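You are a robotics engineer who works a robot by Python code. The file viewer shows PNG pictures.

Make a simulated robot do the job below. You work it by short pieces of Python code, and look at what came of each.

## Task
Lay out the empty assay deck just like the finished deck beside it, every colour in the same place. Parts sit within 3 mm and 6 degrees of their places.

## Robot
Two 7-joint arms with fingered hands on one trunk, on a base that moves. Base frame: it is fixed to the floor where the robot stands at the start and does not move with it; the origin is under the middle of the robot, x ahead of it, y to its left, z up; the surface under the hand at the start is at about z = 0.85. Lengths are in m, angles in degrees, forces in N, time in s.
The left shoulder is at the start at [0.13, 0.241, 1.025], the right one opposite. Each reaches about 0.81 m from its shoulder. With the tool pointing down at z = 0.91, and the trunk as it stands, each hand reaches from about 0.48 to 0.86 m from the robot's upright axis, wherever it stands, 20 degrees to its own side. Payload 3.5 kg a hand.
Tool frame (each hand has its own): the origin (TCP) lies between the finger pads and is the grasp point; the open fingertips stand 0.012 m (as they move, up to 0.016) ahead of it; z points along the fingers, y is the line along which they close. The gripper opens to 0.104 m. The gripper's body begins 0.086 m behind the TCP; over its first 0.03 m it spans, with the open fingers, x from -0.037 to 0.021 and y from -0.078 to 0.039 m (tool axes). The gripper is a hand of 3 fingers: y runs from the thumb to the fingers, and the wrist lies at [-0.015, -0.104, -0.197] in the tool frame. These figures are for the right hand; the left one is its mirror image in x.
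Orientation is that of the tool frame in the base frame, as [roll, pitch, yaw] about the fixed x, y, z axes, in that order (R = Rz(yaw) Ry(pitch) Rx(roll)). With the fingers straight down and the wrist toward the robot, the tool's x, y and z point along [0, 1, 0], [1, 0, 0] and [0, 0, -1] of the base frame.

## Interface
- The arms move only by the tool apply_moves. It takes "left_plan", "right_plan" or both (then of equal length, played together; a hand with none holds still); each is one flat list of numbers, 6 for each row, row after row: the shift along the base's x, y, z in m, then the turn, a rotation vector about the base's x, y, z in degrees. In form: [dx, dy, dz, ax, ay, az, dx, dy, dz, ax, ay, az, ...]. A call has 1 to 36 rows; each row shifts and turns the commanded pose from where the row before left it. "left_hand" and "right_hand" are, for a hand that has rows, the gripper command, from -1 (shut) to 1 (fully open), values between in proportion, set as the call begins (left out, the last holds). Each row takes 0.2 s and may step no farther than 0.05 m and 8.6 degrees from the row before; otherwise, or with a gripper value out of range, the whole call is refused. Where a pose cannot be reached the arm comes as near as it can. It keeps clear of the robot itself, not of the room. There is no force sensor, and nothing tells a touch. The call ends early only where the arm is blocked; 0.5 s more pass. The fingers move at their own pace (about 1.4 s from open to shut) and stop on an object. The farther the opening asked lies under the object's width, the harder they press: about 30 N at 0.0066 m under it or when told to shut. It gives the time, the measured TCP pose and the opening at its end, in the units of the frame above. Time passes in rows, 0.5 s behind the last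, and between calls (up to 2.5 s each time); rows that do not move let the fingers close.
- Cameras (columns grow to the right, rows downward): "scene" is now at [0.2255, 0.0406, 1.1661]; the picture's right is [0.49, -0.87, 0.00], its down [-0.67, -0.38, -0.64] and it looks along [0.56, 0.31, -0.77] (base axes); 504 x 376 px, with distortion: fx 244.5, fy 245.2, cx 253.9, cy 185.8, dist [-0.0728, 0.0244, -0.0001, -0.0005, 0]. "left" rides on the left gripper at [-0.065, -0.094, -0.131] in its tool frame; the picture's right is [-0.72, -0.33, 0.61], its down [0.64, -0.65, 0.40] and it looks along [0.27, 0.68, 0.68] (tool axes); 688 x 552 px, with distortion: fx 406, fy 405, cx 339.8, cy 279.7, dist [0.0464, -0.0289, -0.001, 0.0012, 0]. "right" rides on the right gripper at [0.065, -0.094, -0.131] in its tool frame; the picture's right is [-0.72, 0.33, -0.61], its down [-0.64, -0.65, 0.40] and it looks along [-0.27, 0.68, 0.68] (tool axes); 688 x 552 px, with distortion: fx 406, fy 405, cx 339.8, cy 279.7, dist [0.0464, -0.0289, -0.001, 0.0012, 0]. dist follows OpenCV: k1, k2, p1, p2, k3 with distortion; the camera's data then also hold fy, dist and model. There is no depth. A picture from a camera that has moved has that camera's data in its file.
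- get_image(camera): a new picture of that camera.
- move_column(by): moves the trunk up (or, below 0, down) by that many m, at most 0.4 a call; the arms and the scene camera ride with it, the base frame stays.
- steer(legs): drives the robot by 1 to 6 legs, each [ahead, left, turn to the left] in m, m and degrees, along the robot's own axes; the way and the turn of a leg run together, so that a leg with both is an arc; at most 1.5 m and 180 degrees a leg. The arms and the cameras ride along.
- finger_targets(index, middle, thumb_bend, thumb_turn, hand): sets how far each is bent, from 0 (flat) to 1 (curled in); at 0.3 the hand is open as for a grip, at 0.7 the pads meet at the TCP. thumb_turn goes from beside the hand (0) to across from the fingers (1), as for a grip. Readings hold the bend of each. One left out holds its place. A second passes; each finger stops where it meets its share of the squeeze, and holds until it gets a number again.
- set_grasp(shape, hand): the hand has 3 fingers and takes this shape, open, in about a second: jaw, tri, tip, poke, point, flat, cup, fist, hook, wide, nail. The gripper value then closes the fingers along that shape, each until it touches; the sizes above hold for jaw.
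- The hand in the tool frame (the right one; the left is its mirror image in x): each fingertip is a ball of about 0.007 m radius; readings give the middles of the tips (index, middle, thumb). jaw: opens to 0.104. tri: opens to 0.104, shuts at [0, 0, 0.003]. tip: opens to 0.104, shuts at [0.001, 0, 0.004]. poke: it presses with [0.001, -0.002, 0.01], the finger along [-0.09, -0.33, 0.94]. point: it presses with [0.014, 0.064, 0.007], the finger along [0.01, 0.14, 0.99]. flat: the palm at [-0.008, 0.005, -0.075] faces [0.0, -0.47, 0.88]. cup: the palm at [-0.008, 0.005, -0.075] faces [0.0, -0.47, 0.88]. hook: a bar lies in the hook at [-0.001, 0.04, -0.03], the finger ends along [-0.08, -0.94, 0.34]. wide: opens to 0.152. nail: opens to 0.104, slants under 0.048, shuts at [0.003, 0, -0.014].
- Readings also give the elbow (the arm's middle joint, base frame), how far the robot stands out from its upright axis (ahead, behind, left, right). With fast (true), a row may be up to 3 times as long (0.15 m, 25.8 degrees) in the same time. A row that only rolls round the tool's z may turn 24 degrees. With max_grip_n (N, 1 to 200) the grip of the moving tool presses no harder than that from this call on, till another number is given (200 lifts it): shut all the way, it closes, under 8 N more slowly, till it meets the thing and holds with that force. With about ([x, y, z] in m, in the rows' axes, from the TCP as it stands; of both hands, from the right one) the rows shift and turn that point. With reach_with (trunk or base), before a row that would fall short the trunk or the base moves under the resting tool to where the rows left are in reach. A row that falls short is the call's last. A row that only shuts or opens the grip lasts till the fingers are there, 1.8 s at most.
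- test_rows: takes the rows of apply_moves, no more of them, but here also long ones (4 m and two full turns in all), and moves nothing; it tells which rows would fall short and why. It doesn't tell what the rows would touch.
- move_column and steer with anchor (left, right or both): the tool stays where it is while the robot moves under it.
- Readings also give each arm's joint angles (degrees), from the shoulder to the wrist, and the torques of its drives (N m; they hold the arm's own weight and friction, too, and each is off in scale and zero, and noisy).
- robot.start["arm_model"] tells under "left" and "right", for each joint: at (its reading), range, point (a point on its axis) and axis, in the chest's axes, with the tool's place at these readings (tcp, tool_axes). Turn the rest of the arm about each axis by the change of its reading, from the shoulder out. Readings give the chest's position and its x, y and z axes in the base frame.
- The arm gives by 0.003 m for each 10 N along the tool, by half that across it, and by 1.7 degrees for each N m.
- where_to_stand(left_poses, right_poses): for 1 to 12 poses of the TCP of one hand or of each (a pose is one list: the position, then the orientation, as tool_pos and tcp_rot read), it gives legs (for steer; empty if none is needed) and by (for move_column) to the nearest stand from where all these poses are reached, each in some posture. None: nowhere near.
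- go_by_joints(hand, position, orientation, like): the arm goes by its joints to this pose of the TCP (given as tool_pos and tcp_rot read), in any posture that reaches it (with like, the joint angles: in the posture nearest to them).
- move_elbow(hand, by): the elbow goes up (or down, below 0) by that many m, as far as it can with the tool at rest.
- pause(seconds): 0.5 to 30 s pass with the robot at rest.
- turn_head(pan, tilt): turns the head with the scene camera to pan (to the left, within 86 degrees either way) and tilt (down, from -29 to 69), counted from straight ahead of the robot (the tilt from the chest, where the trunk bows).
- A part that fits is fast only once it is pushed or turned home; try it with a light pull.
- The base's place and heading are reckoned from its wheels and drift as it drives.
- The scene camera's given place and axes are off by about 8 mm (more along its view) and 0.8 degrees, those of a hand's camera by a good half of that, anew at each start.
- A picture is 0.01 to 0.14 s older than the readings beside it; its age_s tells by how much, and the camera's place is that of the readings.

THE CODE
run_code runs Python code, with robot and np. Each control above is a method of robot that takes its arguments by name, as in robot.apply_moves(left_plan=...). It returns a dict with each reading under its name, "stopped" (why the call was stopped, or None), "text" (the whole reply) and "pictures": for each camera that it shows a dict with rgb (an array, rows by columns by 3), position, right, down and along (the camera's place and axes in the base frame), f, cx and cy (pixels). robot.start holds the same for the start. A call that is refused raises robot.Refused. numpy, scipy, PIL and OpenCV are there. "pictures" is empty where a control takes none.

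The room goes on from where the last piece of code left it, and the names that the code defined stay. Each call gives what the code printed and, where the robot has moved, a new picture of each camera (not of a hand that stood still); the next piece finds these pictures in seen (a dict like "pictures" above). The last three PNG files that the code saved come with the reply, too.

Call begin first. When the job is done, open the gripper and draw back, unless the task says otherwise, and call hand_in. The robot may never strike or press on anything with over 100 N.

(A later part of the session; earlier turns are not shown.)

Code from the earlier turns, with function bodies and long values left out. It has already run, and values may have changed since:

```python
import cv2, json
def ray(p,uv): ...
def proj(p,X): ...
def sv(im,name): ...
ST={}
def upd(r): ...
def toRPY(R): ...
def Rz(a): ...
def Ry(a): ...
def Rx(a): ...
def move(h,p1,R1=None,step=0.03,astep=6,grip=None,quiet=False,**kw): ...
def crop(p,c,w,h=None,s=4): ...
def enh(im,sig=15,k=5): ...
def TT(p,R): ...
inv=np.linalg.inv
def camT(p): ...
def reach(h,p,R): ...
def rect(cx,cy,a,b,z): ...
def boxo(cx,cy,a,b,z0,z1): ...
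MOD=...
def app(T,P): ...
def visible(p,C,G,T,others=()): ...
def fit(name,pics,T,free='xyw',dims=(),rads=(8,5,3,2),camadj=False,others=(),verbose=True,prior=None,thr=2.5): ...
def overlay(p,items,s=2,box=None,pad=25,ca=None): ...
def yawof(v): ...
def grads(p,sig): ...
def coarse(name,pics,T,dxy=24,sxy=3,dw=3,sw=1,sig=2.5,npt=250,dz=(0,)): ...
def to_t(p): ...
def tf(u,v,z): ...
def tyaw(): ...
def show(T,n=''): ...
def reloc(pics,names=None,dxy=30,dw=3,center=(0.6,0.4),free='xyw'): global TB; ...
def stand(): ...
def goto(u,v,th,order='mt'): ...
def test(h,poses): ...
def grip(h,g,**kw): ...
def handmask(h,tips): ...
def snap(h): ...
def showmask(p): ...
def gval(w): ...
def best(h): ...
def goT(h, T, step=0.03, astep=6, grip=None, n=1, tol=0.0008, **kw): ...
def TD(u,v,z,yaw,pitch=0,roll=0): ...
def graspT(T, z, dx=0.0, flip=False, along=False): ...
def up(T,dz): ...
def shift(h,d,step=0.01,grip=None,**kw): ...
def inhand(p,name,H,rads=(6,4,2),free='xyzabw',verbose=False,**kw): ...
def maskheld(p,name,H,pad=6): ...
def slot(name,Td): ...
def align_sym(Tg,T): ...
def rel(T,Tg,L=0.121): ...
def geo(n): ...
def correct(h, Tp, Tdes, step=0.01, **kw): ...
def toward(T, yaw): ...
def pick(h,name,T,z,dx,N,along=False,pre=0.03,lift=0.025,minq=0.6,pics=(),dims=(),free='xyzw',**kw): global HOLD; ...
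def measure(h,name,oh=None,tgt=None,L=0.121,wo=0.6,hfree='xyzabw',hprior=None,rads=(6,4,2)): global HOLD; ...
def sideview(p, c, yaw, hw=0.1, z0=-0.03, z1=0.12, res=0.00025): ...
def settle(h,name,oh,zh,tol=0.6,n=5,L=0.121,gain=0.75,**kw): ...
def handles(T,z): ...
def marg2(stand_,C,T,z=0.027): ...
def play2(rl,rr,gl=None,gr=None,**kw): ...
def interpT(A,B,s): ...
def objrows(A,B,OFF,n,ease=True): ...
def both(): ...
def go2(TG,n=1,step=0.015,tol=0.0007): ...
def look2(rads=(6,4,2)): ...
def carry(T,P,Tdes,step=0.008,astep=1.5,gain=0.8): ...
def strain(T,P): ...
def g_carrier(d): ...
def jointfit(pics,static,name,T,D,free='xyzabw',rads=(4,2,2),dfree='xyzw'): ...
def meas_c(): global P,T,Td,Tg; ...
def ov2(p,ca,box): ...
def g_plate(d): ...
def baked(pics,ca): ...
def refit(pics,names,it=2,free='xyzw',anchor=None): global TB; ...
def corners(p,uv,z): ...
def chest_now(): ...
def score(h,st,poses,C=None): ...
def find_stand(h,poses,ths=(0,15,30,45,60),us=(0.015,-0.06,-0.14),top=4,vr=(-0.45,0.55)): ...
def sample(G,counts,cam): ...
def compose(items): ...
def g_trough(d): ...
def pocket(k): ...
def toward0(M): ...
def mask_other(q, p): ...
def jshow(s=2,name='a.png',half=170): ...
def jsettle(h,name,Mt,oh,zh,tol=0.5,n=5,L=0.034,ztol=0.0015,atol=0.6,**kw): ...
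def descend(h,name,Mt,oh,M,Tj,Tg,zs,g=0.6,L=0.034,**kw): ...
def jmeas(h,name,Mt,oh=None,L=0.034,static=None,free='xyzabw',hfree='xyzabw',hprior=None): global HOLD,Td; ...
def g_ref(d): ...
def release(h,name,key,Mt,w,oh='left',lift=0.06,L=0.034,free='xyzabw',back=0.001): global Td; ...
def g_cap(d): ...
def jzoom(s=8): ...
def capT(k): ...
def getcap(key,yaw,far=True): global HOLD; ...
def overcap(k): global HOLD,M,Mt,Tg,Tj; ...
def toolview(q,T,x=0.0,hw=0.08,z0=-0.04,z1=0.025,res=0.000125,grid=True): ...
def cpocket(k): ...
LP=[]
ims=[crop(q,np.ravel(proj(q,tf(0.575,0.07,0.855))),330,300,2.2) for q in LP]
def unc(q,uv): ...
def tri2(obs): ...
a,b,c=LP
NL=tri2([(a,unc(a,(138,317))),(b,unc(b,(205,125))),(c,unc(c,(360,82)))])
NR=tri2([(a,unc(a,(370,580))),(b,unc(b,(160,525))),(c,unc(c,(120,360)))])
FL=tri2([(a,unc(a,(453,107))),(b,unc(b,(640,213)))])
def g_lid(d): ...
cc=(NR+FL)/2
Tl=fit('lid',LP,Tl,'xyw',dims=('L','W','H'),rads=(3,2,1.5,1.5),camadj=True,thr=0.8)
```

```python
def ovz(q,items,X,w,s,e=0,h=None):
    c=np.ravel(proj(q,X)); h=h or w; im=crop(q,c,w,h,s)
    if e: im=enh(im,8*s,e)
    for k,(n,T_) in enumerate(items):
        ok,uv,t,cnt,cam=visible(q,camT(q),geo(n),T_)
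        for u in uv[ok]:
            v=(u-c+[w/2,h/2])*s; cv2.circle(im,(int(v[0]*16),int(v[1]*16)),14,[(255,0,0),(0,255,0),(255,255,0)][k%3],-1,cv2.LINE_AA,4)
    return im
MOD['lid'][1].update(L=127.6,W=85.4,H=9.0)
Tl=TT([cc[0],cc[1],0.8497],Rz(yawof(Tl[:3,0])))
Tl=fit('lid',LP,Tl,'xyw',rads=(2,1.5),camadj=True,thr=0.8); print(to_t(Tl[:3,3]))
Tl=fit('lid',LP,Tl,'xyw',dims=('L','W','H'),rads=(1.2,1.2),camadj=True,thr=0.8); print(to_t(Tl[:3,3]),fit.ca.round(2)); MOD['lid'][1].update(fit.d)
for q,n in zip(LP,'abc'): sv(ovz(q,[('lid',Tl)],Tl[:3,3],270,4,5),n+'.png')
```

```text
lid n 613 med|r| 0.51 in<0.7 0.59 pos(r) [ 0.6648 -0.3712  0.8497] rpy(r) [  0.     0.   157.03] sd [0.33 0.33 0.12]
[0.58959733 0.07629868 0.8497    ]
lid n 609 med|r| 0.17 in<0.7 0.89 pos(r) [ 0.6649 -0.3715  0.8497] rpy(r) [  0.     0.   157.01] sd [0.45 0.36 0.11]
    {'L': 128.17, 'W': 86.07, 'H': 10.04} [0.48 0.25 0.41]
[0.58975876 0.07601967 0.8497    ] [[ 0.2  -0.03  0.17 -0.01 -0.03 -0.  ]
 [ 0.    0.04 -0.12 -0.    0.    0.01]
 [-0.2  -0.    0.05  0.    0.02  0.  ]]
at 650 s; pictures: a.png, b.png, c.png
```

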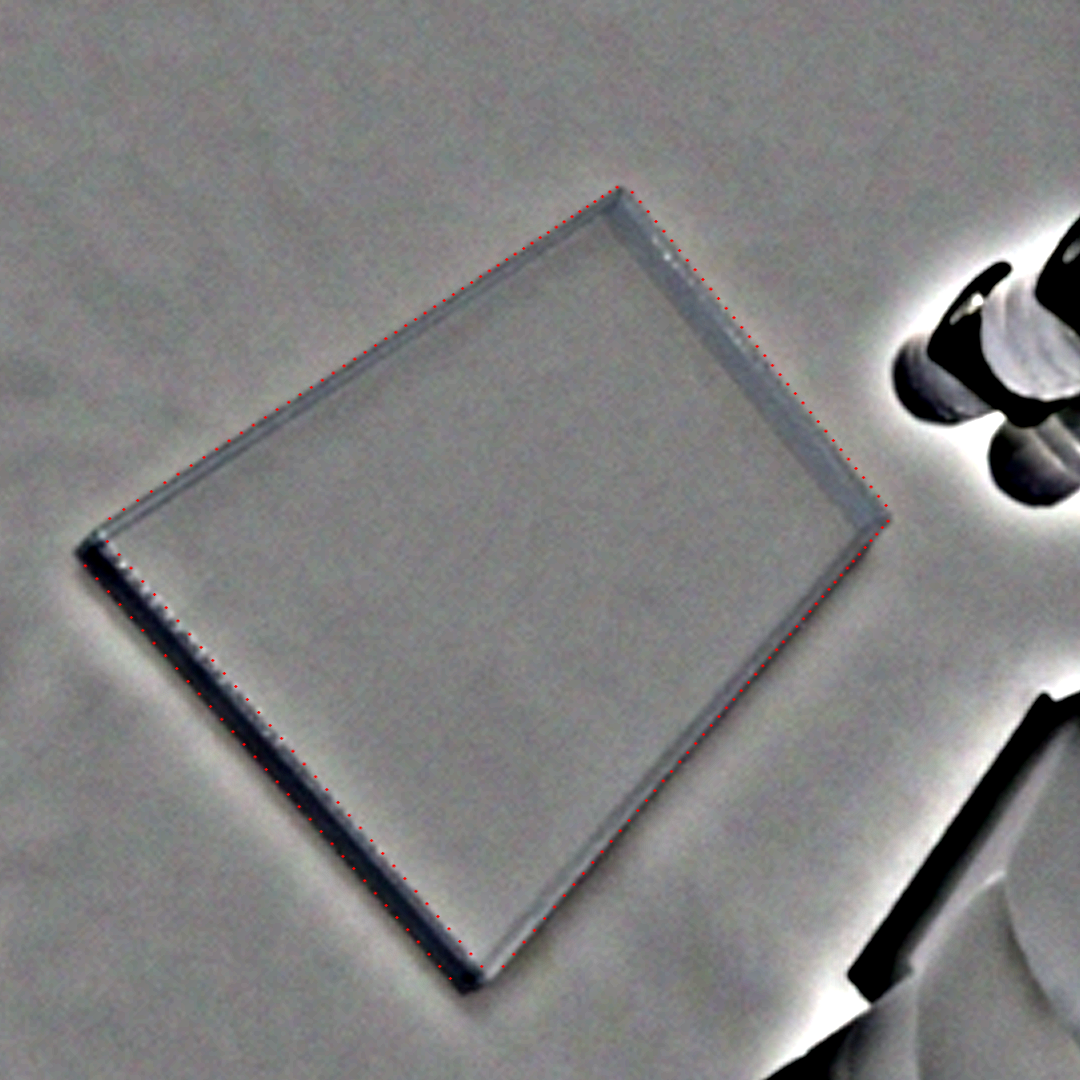

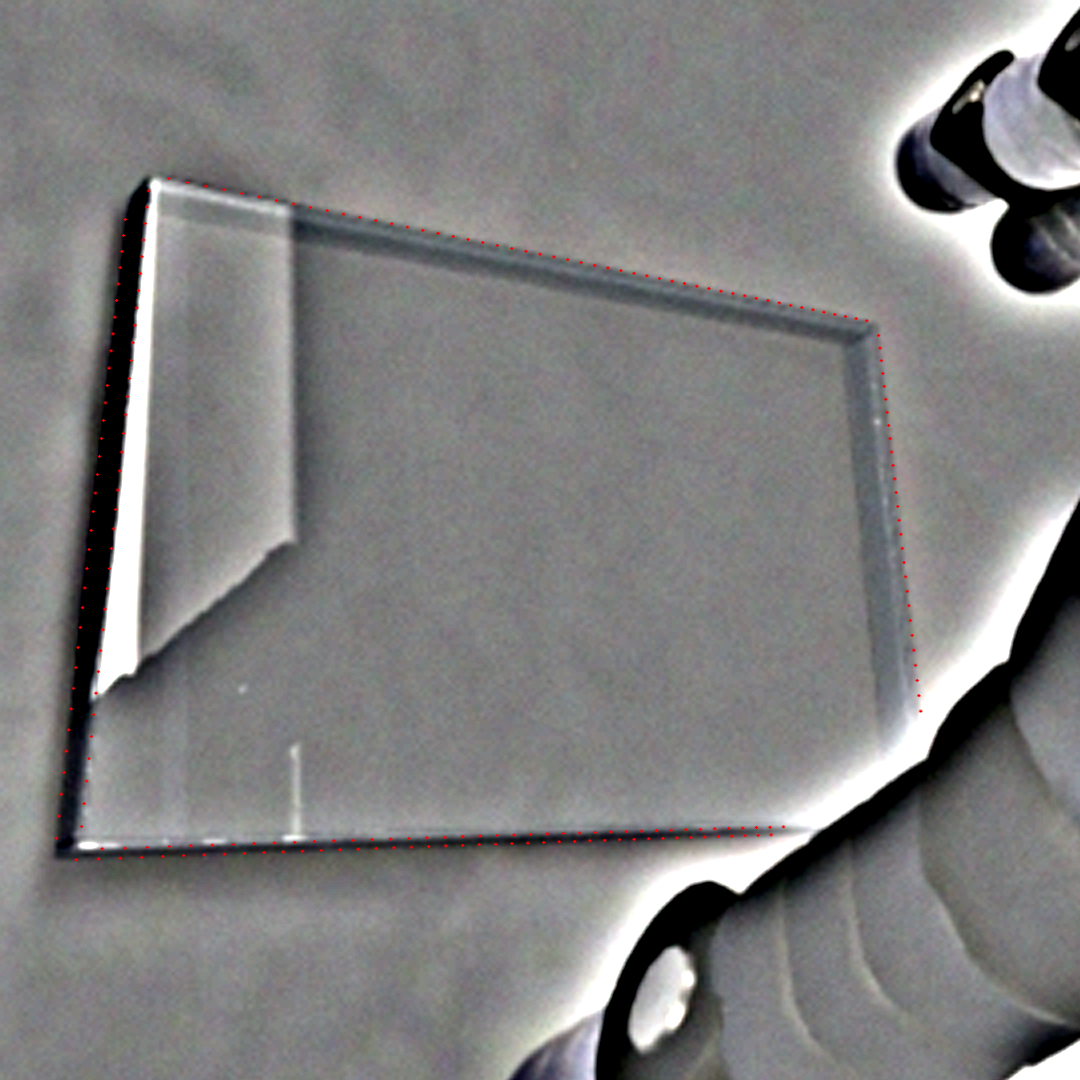

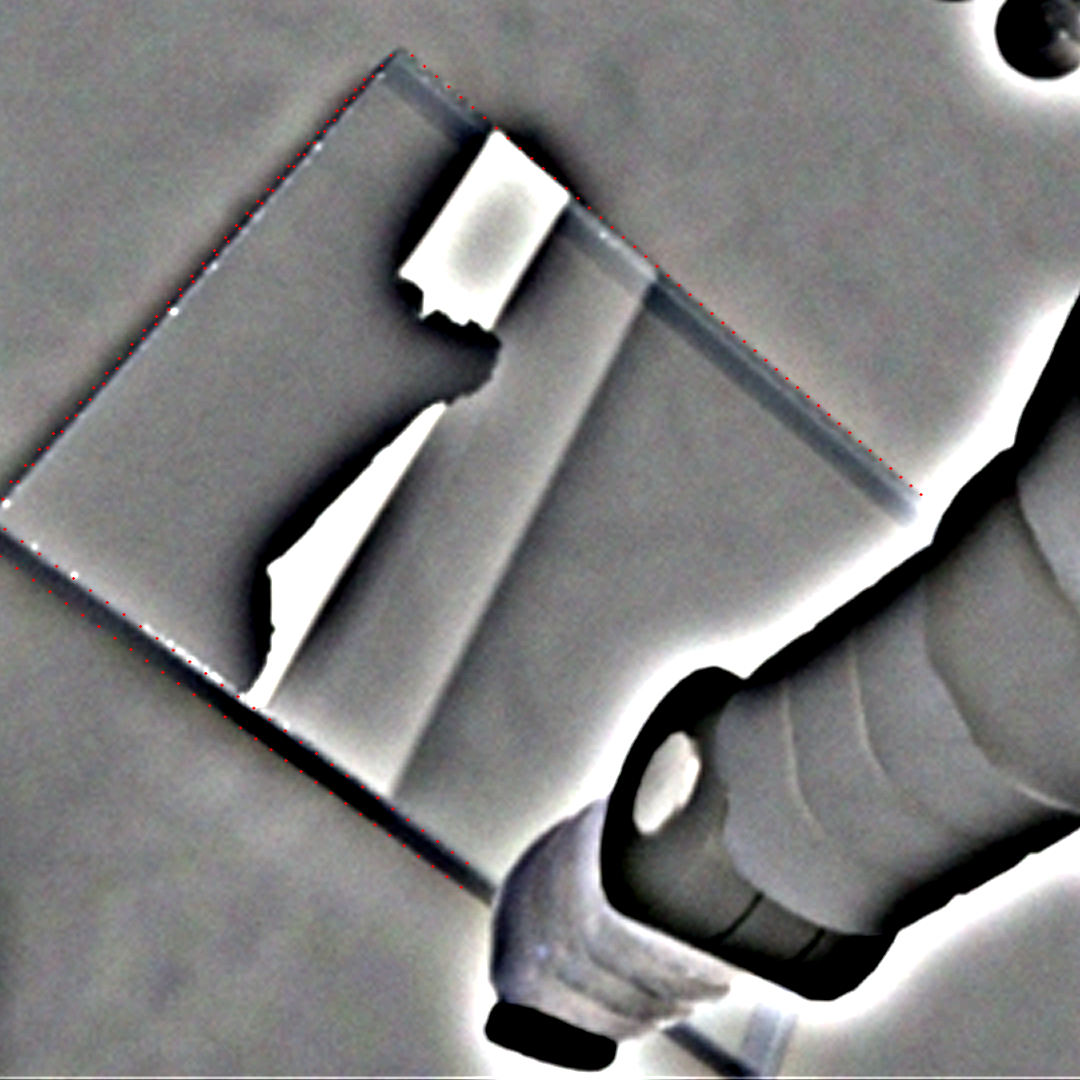

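```python
MOD['lid'][1].update(L=127.9,W=85.7,H=9.6)
def lidfit(pics,T,free='xyw',rads=(2,1.5,1.2),**kw): return fit('lid',pics,T,free,rads=rads,thr=0.8,**kw)
Tl=lidfit(LP,Tl,camadj=True); Tl=toward(Tl,177)
def lidG(Tl,dx,z=0.8614):
    G=graspT(Tl,z,dx); return G@TT([0,0,0],Rx(-0.5))
G=lidG(Tl,0.007); print('thumb z',app(G,[0,-0.05,0.0027])[2],'finger z',app(G,[0,0.05,0.004])[2])
pa=goT('right',up(G,0.03),step=0.02)
T1=lidfit([pa],Tl); print((T1-Tl)[:3,3]*1000)
pb=goT('right',up(G,0.006),step=0.01,n=2)
T2=lidfit([pb],T1); print((T2-Tl)[:3,3]*1000)
sv(ovz(pb,[('lid',T2)],T2[:3,3],400,2.8,3),'a.png')
```

```text
lid n 608 med|r| 0.31 in<0.7 0.84 pos(r) [ 0.6647 -0.3716  0.8497] rpy(r) [  0.     0.   157.08] sd [0.33 0.33 0.12]
thumb z 0.8582637760328081 finger z 0.857836479082662
right at [0.5827 0.0745 0.8906] err [ 0.4 -1.7 -0.8] [-0.46 -0.44  0.  ] q [ 98  37 -65  30 105 -86 -76] w 0.0982
lid n 144 med|r| 0.41 in<0.7 0.72 pos(r) [ 0.6646 -0.3718  0.8497] rpy(r) [  0.     0.   157.13] sd [0.12 0.17 0.2 ]
[ 0.07067535 -0.26587185  0.        ]
right at [0.583  0.0763 0.8678] err [0.4 0.1 0.4] [ 0.18  0.02 -0.14] q [ 95  36 -64  27 105 -85 -78] w 0.0982
lid n 160 med|r| 0.35 in<0.7 0.88 pos(r) [ 0.6641 -0.3718  0.8497] rpy(r) [  0.     0.   157.02] sd [0.1  0.12 0.15]
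[-0.3353388  -0.48835533  0.        ]
at 653 s; pictures: scene, right, a.png
```

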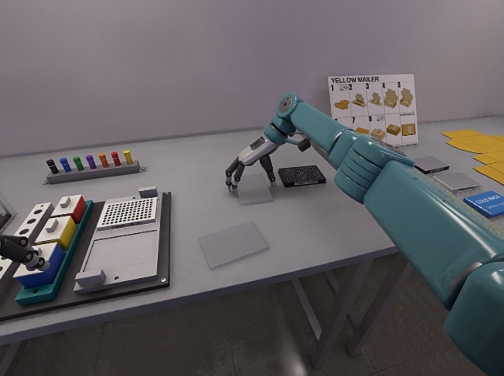

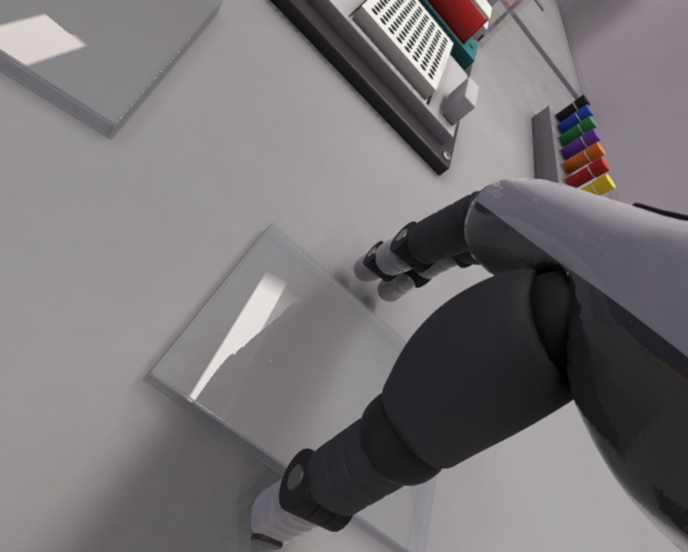

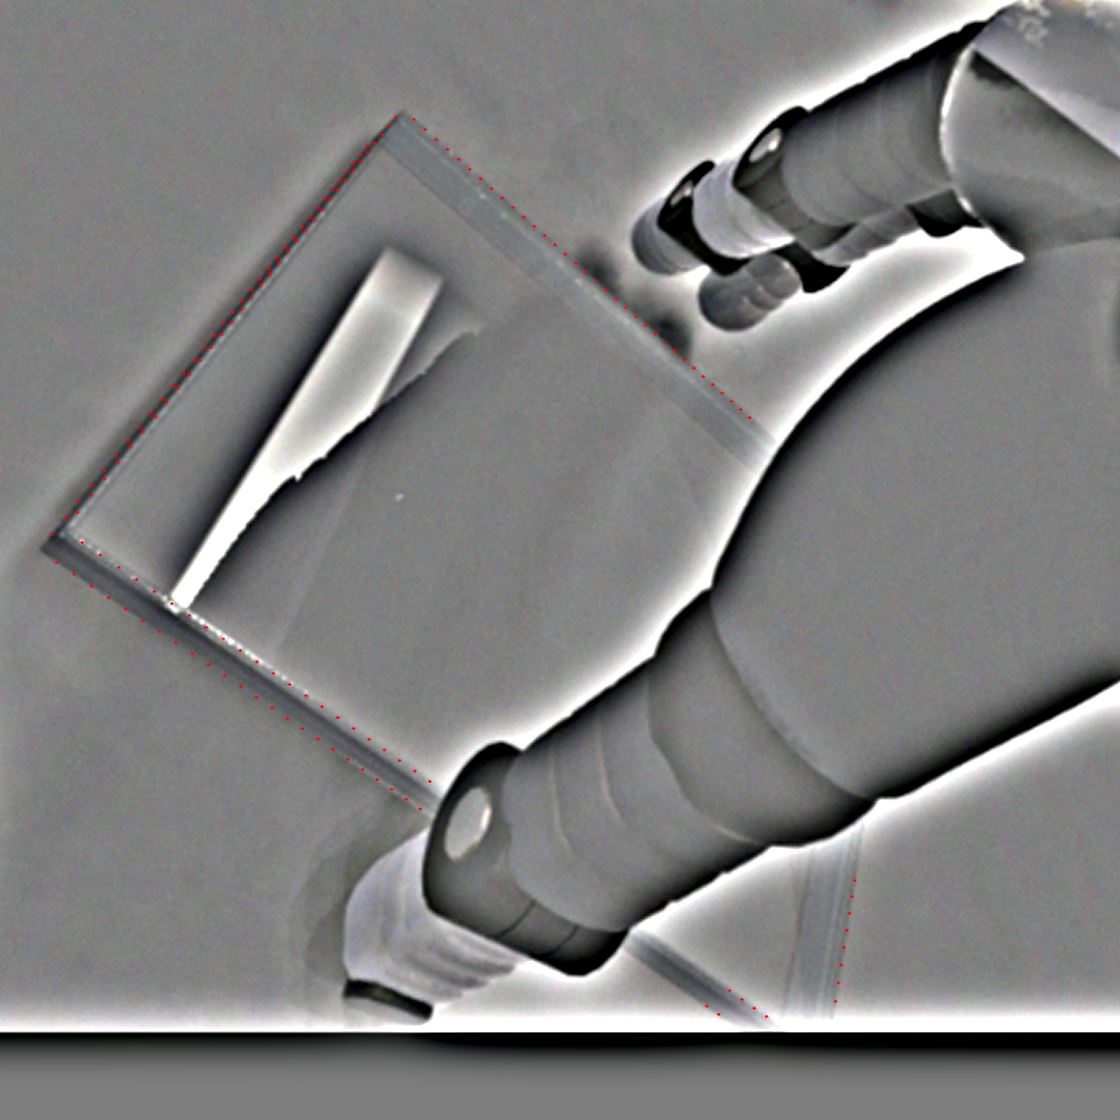

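```python
G=lidG(T2,0.007,0.8610)
pb=goT('right',G,step=0.003,n=1); print(ST['right_fingertips'])
T3=lidfit([pb],T2); H0=inv(pb['T'])@T3; print('in tool',(H0[:3,3]*1000).round(1),toRPY(H0[:3,:3]@Rx(180)).round(2))
grip('right',-1,max_grip_n=8); print(ST['right_grip_width'],ST['right_fingertips'])
pc=snap('right'); print(pc['T'][2,3])
H1=inhand(pc,'lid',H0,rads=(4,2,1.5),free='xyw',thr=0.8)
shift('right',[0,0,0.012],0.004)
pd=snap('right'); print(ST['right_grip_width'],ST['right_fingertips'])
HOLD=inhand(pd,'lid',H1,rads=(3,2,1.5),thr=0.8,prior=dict(x=.7,y=1,z=1,a=1,b=1,w=1))
sv(np.hstack([ovz(pc,[('lid',pc['T']@H1)],pc['T'][:3,3],380,2.2,3),ovz(pd,[('lid',pd['T']@HOLD)],pd['T'][:3,3],380,2.2,3)]),'a.png')
```

```text
right at [0.5818 0.0764 0.8609] err [-0.4  0.5 -0.1] [ 0.19 -0.08 -0.07] q [ 94  36 -64  28 105 -84 -78] w 0.0982
[[0.0066, 0.0572, 0.0034], [-0.0112, 0.0593, 0.0044], [0.0003, -0.0599, 0.0019]]
lid n 149 med|r| 0.19 in<0.7 0.95 pos(r) [ 0.6643 -0.3715  0.8497] rpy(r) [  0.     0.   156.98] sd [0.09 0.12 0.14]
in tool [-7.4 -0.3 11.2] [ 0.67  0.1  -0.02]
0.0873 [[0.006, 0.0531, 0.0055], [-0.0114, 0.0495, 0.0032], [-0.0003, -0.0519, 0.0027]]
0.8607736934373226
 in hand [-7.5 -1.  11.2] tilt [ 0.67  0.1  -0.  ] q [148.     0.27   0.86]
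0.0872 [[0.0067, 0.0526, 0.0056], [-0.0109, 0.0505, 0.0043], [0.0002, -0.0482, 0.0025]]
 in hand [-7.7 -0.7 11.1] tilt [ 0.92  0.18 -0.07] q [108.     0.34   0.65]
at 656 s; pictures: scene, right, a.png
```

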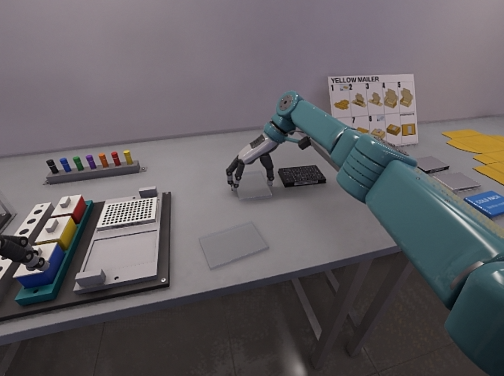

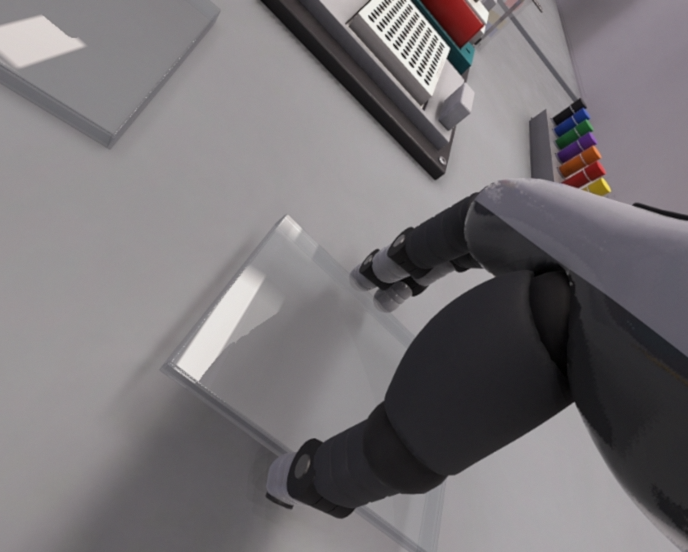

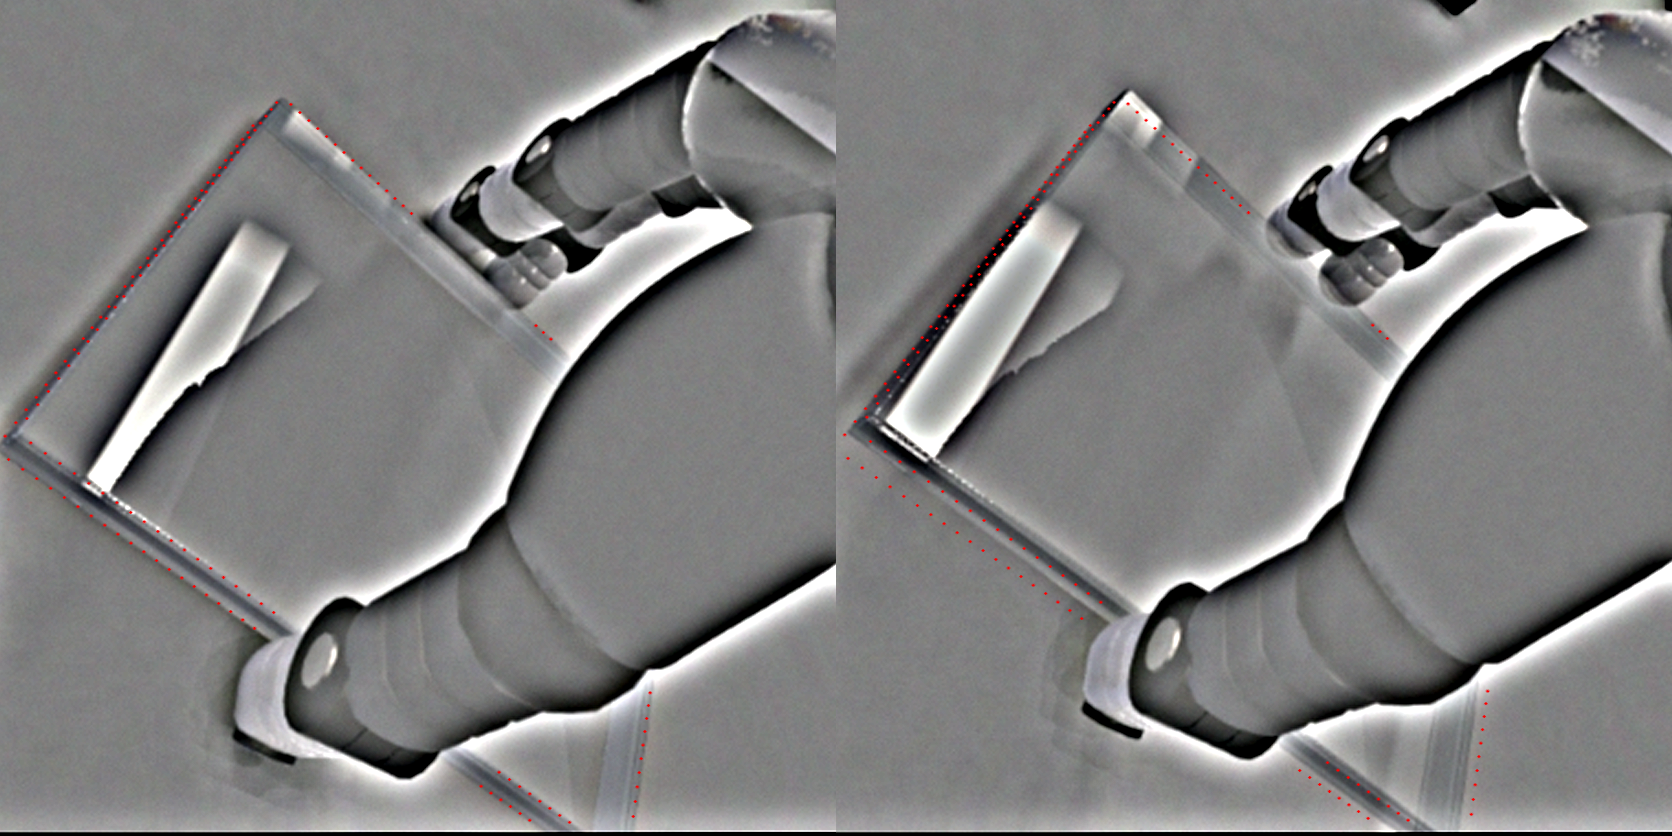

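```python
upd(robot.pause(seconds=1.0)); pd=snap('right'); print(ST['right_grip_width'],ST['right_fingertips'])
T_=coarse('lid',[pd],pd['T']@H1,6,0.5,3,0.5,1.0,dz=(-1,0,1)); print(coarse.v)
HOLD=inhand(pd,'lid',inv(pd['T'])@T_,rads=(3,2,1.5),thr=0.8,prior=dict(x=2,y=2,z=1,a=1,b=1,w=2))
sv(ovz(pd,[('lid',pd['T']@HOLD)],pd['T'][:3,3],400,3,3),'a.png')
```

```text
0.0872 [[0.0067, 0.0526, 0.0056], [-0.0109, 0.0505, 0.0043], [0.0002, -0.0482, 0.0025]]
(np.float64(1.5), np.float64(2.0), np.int64(1), np.float64(0.0))
 in hand [-9.1  0.5 10.1] tilt [0.54 0.1  0.25] q [122.     0.52   0.59]
at 657 s; pictures: scene, a.png
```

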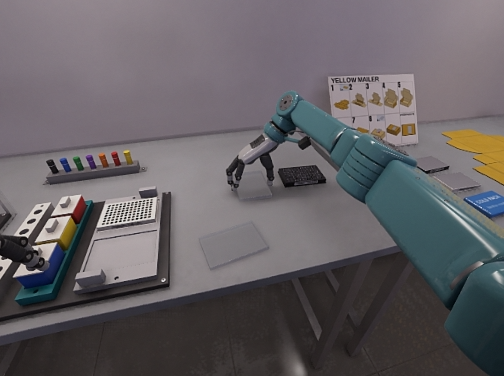

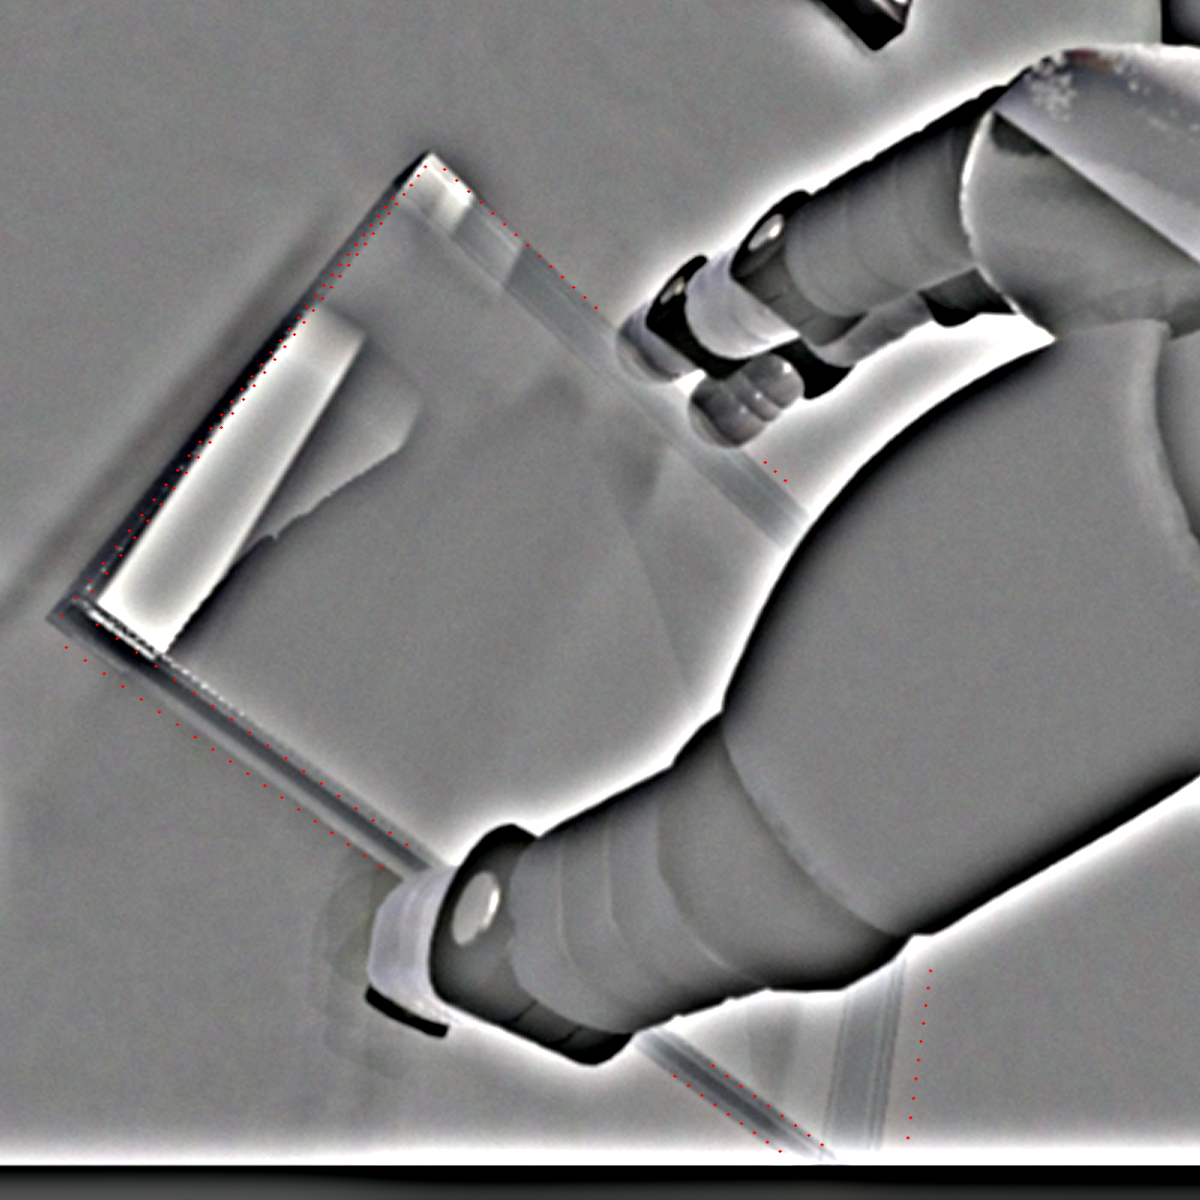

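```python
res=[]
for b in (-10,-7,-4,-2,0,2,4,7,10):
    H=H1@TT([0.0075,0,0.008],np.eye(3))@TT([0,0,0],Ry(b))@TT([-0.0075,0,-0.008],np.eye(3))
    T_=coarse('lid',[pd],pd['T']@H,5,0.5,3,0.5,1.0,dz=(-2,-1,0,1,2))
    T_=fit('lid',[pd],T_,'xyzabw',rads=(3,2,1.5,1.5),thr=0.8,verbose=False); Hh=inv(pd['T'])@T_
    print(b,np.round(fit.q,2),(Hh[:3,3]*1000).round(1),toRPY(Hh[:3,:3]@Rx(180)).round(1)); res.append((fit.q[0]*fit.q[2],Hh))
HOLD=max(res,key=lambda r:r[0])[1]
T_=pd['T']@HOLD; print('corner heights',(app(T_,[[.064,.043,0],[.064,-.043,0],[-.064,.043,0],[-.064,-.043,0]])[:,2]-0.8497).round(4))
sv(ovz(pd,[('lid',pd['T']@HOLD)],pd['T'][:3,3],400,3,3),'a.png')
```

```text
-10 [139.     0.32   0.62] [-6.7  1.1 15.3] [0.7 7.9 0.1]
-7 [142.     0.25   0.74] [-7.   1.8 15.2] [0.4 6.5 0. ]
-4 [151.     0.54   0.64] [-7.6  2.1 13.7] [ 1.5  4.2 -0.7]
-2 [133.     0.53   0.63] [-7.9  0.8 11.3] [ 1.   3.  -0.9]
0 [127.     0.54   0.63] [-9.3  1.7 11.4] [-0.6 -0.2  0.3]
2 [130.     0.63   0.53] [-9.8  3.2 10.1] [ 0.1 -3.1 -0.5]
4 [125.     0.66   0.56] [-9.9  3.4 10.5] [ 0.  -3.7 -0.4]
7 [131.     0.49   0.69] [-10.1   5.   13.1] [-2.2 -5.5  0.8]
10 [93.    0.6   0.59] [-10.2   2.9  10.5] [ 1.2 -7.   0.9]
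corner heights [0.0149 0.0154 0.0007 0.0011]
at 657 s; pictures: a.png
```

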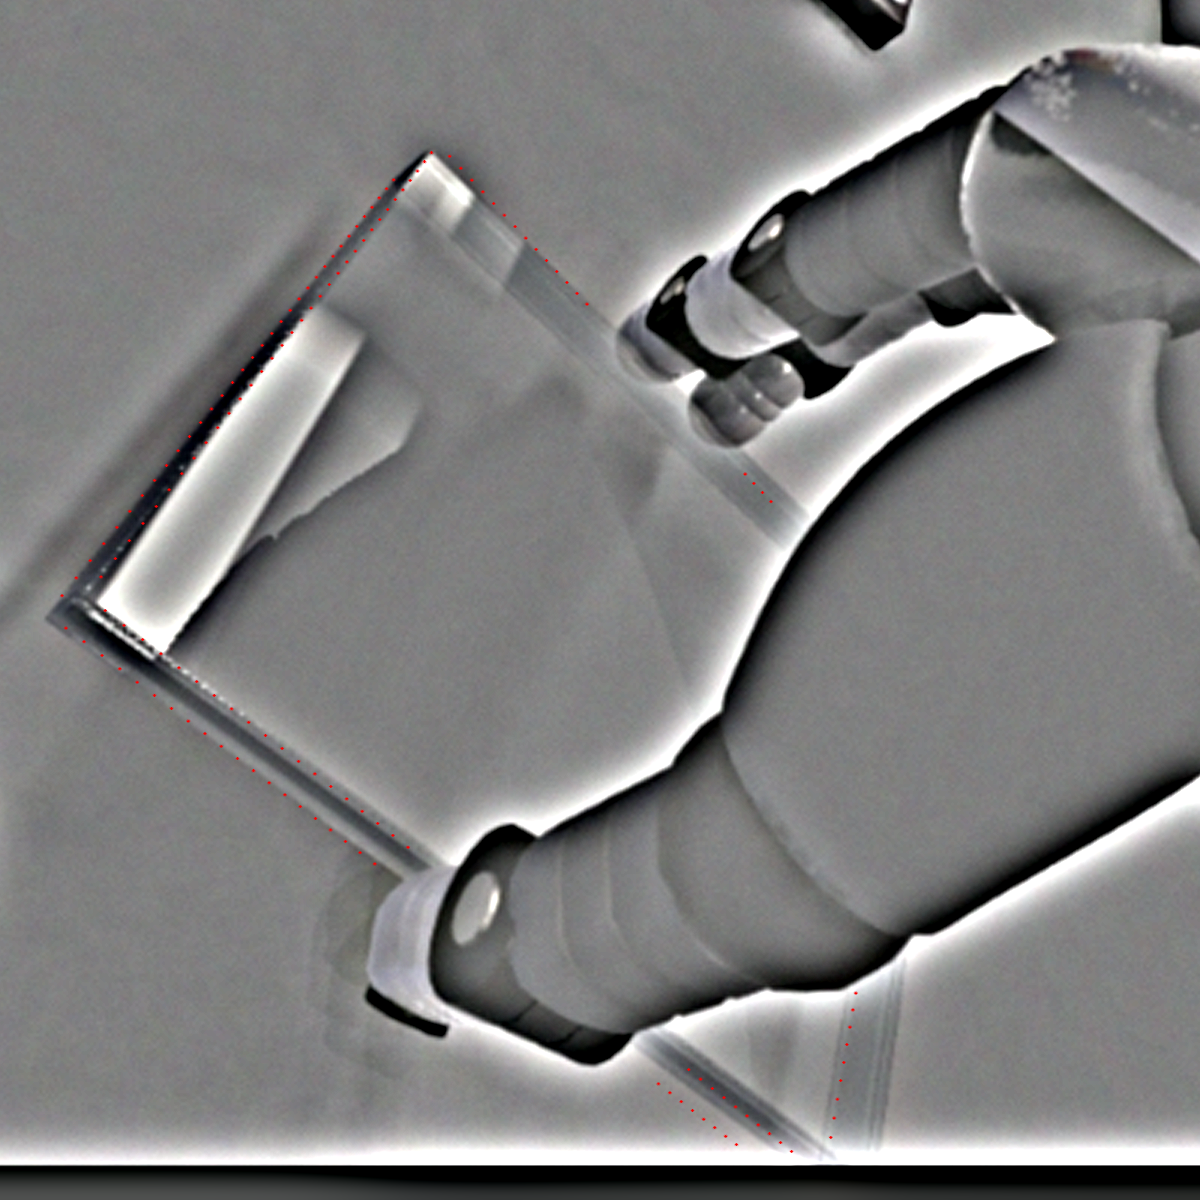

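```python
def g_lid(d):
    L,W,H,t=d['L'],d['W'],d['H'],d['t']
    s=rect(0,0,L,W,H)+rect(0,0,L,W,0)+rect(0,0,L-2*t,W-2*t,0)
    b=[boxo(k*(L-t)/2,0,t,W,0,H) for k in(1,-1)]+[boxo(0,k*(W-t)/2,L,t,0,H) for k in(1,-1)]
    return dict(segs=s,boxes=b)
MOD['lid']=(g_lid,dict(L=127.9,W=85.7,H=9.3,t=1.2))
allp=LP+[pa,pb]
Tq=fit('lid',allp,T3,'xyzw',dims=('L','W','H','t'),rads=(2,1.5,1.2,1.2),camadj=True,thr=0.7); MOD['lid'][1].update(fit.d); print(fit.ca.round(2))
sv(ovz(pb,[('lid',Tq)],pb['T'][:3,3],400,3,4),'b.png')
```

```text
lid n 1235 med|r| 0.18 in<0.7 0.89 pos(r) [ 0.6649 -0.3715  0.849 ] rpy(r) [  0.     0.   157.01] sd [0.44 0.4  0.79 0.08]
    {'L': 128.26, 'W': 86.23, 'H': 10.28, 't': 0.63} [0.54 0.34 0.28 0.2 ]
[[ 0.05  0.02  0.1   0.   -0.01  0.01]
 [-0.09  0.01 -0.15 -0.01  0.01  0.01]
 [-0.2  -0.06  0.03 -0.01  0.02  0.  ]
 [-0.06  0.08 -0.05 -0.    0.   -0.  ]
 [ 0.3  -0.05  0.07  0.01 -0.01 -0.01]]
at 657 s; pictures: b.png
```

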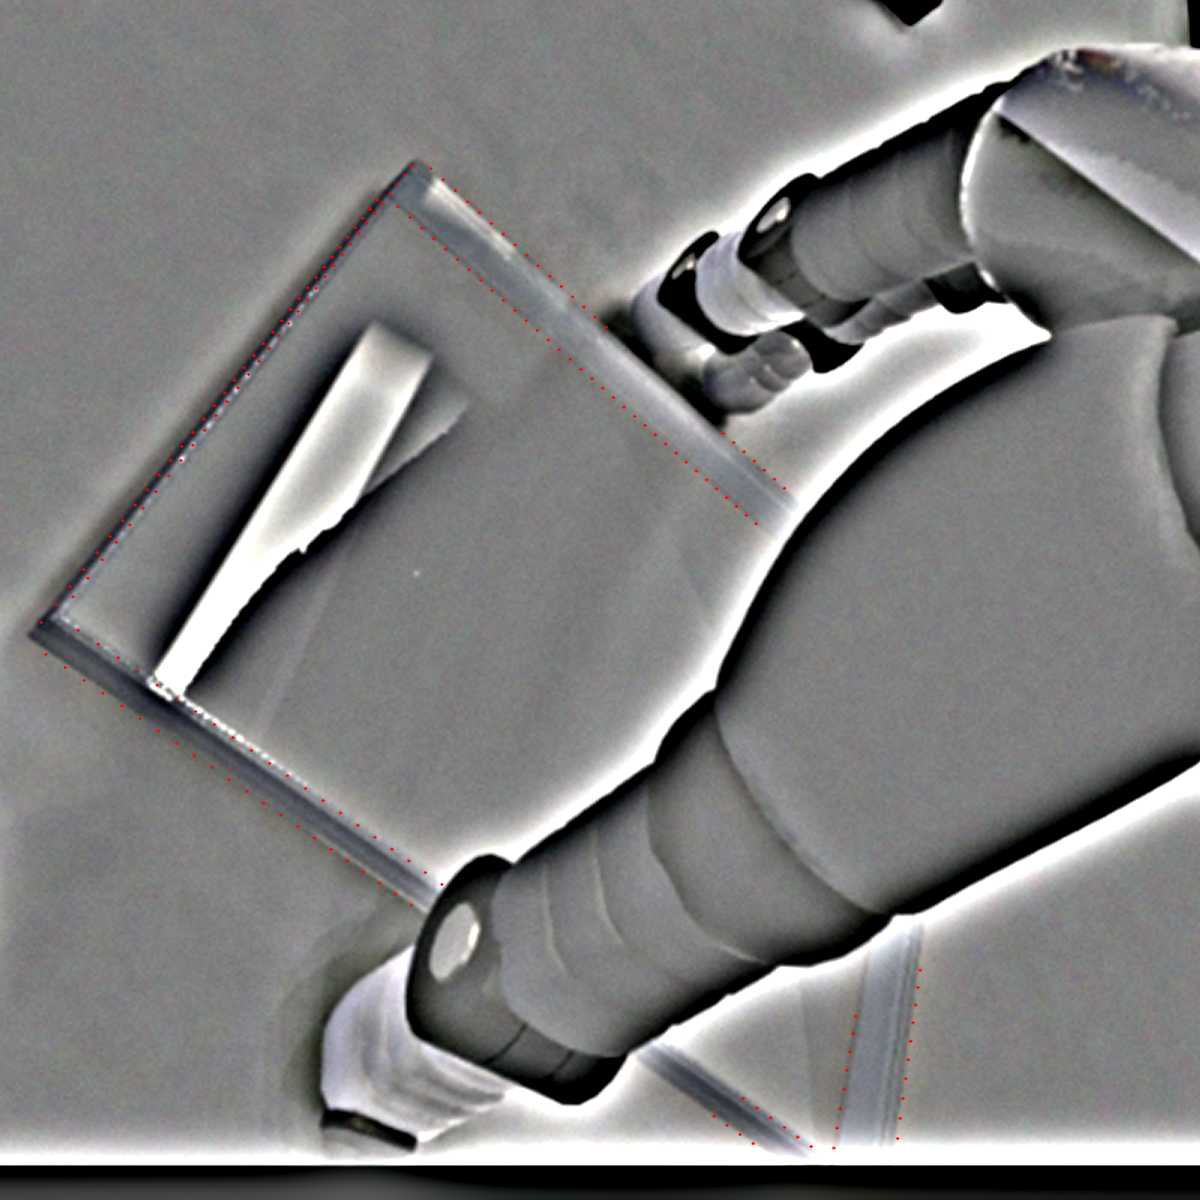

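```python
MOD['lid'][1]['t']=0.8
H1q=inhand(pc,'lid',inv(pc['T'])@Tq@TT([0,0.0006,0],np.eye(3)),rads=(2,1.5),free='xyw',thr=0.7)
def lidms(p,H1,bs=(-5,-4,-3,-2,-1,0,1,2),dxy=4,pr=True,show=True):
    res=[]
    for b in bs:
        H=H1@TT([0.0075,0,0.008],np.eye(3))@TT([0,0,0],Ry(b))@TT([-0.0075,0,-0.008],np.eye(3))
        T_=coarse('lid',[p],p['T']@H,dxy,0.5,2,0.5,0.8,dz=(-1,0,1))
        T_=fit('lid',[p],T_,'xyzabw',rads=(2,1.5,1.2),thr=0.7,verbose=False,prior=dict(z=1,a=1.5)); Hh=inv(p['T'])@T_
        if pr: print(b,np.round(fit.q,2),(Hh[:3,3]*1000).round(1),toRPY(Hh[:3,:3]@Rx(180)).round(1))
        res.append((fit.q[0]*fit.q[2]/(0.3+fit.q[1]),Hh))
    H=max(res,key=lambda r:r[0])[1]; print('best',(H[:3,3]*1000).round(1),toRPY(H[:3,:3]@Rx(180)).round(1))
    if show: sv(ovz(p,[('lid',p['T']@H)],p['T'][:3,3],400,3,3),'a.png')
    return H
HOLD=lidms(pd,H1q)
```

```text
in hand [-7.7 -0.8 11.7] tilt [0.68 0.09 0.03] q [183.     0.27   0.81]
-5 [182.     0.46   0.74] [-7.8  2.4 13.5] [ 0.9  3.8 -0.4]
-4 [185.     0.38   0.77] [-7.8  2.4 13.5] [ 0.8  3.8 -0.4]
-3 [167.     0.39   0.74] [-8.1  1.3 12.4] [ 0.9  2.8 -0.8]
-2 [160.     0.34   0.74] [-8.9  2.2 13.4] [ 1.   2.3 -0.1]
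-1 [153.     0.56   0.66] [-8.4  1.5 12.7] [ 0.8  2.3 -0.7]
0 [167.     0.31   0.75] [-9.4  1.9 12.7] [1.4 1.4 0.5]
1 [155.     0.46   0.68] [-9.7  2.  12.3] [ 0.7 -1.1  1.5]
2 [151.     0.54   0.62] [-9.8  1.2 11.2] [ 0.1 -2.4  1.2]
best [-7.8  2.4 13.5] [ 0.8  3.8 -0.4]
at 657 s; pictures: a.png
```

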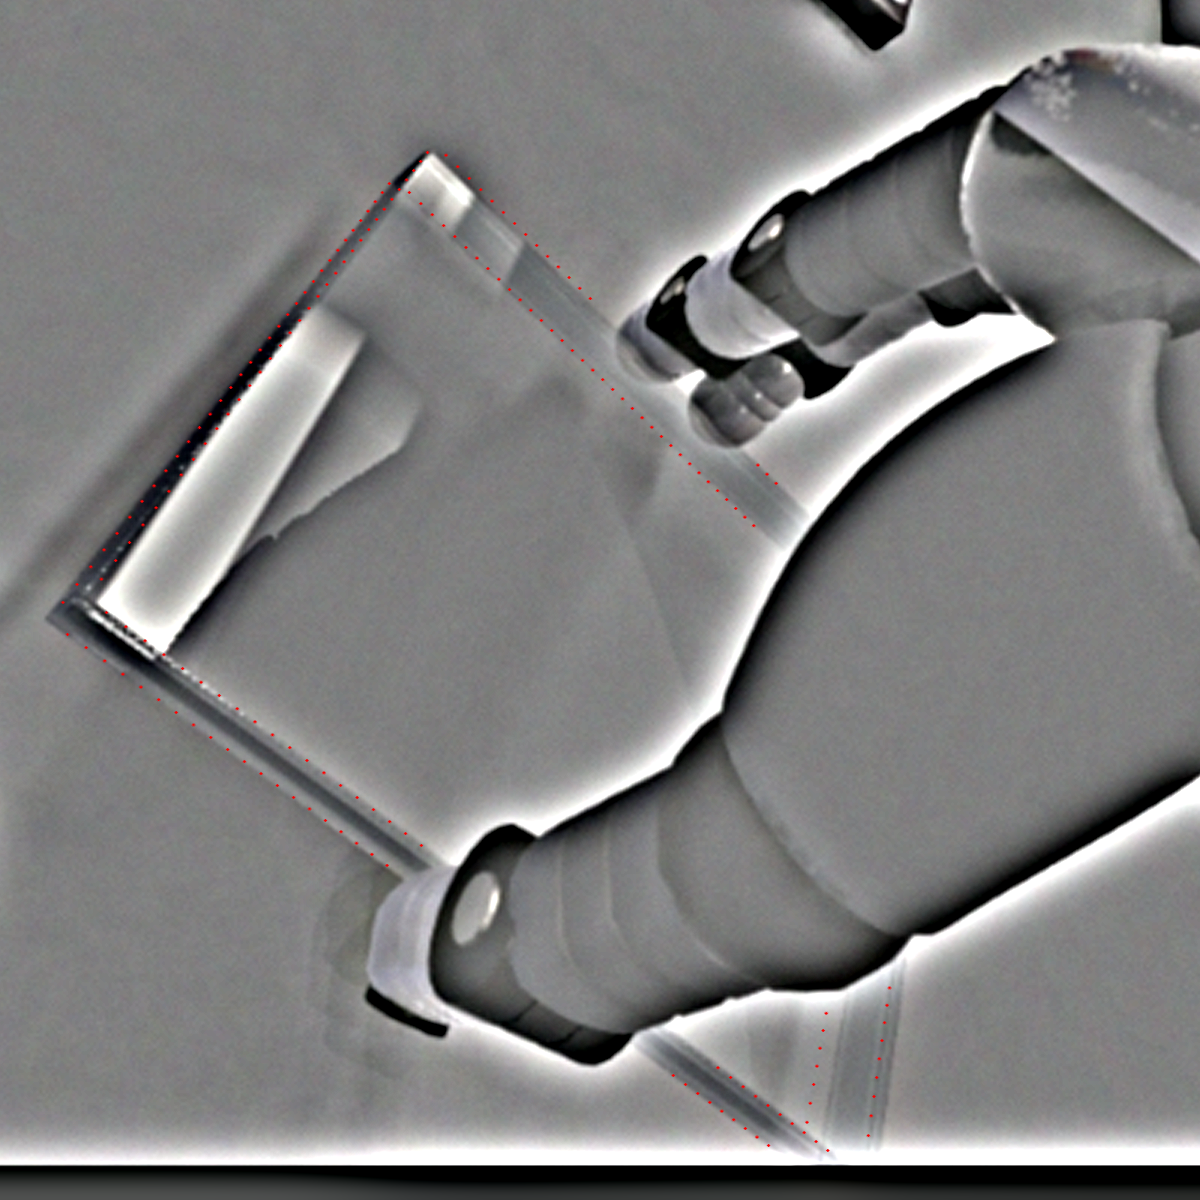

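```python
shift('right',[0,0,0.8622-pd['T'][2,3]],0.003)
grip('right',gval(0.096)); shift('right',[0,0,0.02],0.006)
grip('right',gval(0.091)); upd(robot.pause(seconds=0.5))
pa=snap('right'); print(ST['right_grip_width'],ST['right_fingertips'])
T1=coarse('lid',[pa],Tq,6,0.5,3,0.5,1.0); print(coarse.v); T1=fit('lid',[pa],T1,'xyw',rads=(2,1.5,1.2),thr=0.7)
sv(ovz(pa,[('lid',T1)],T1[:3,3],400,3,4),'a.png')
```

```text
0.091 [[0.006, 0.0516, 0.0047], [-0.0105, 0.0528, 0.0032], [0.0005, -0.0544, 0.0025]]
(np.float64(-0.5), np.float64(0.0), np.int64(0), np.float64(0.5))
lid n 177 med|r| 0.40 in<0.7 0.72 pos(r) [ 0.6646 -0.3711  0.849 ] rpy(r) [  0.     0.   157.68] sd [0.15 0.13 0.15]
at 662 s; pictures: scene, right, a.png
```

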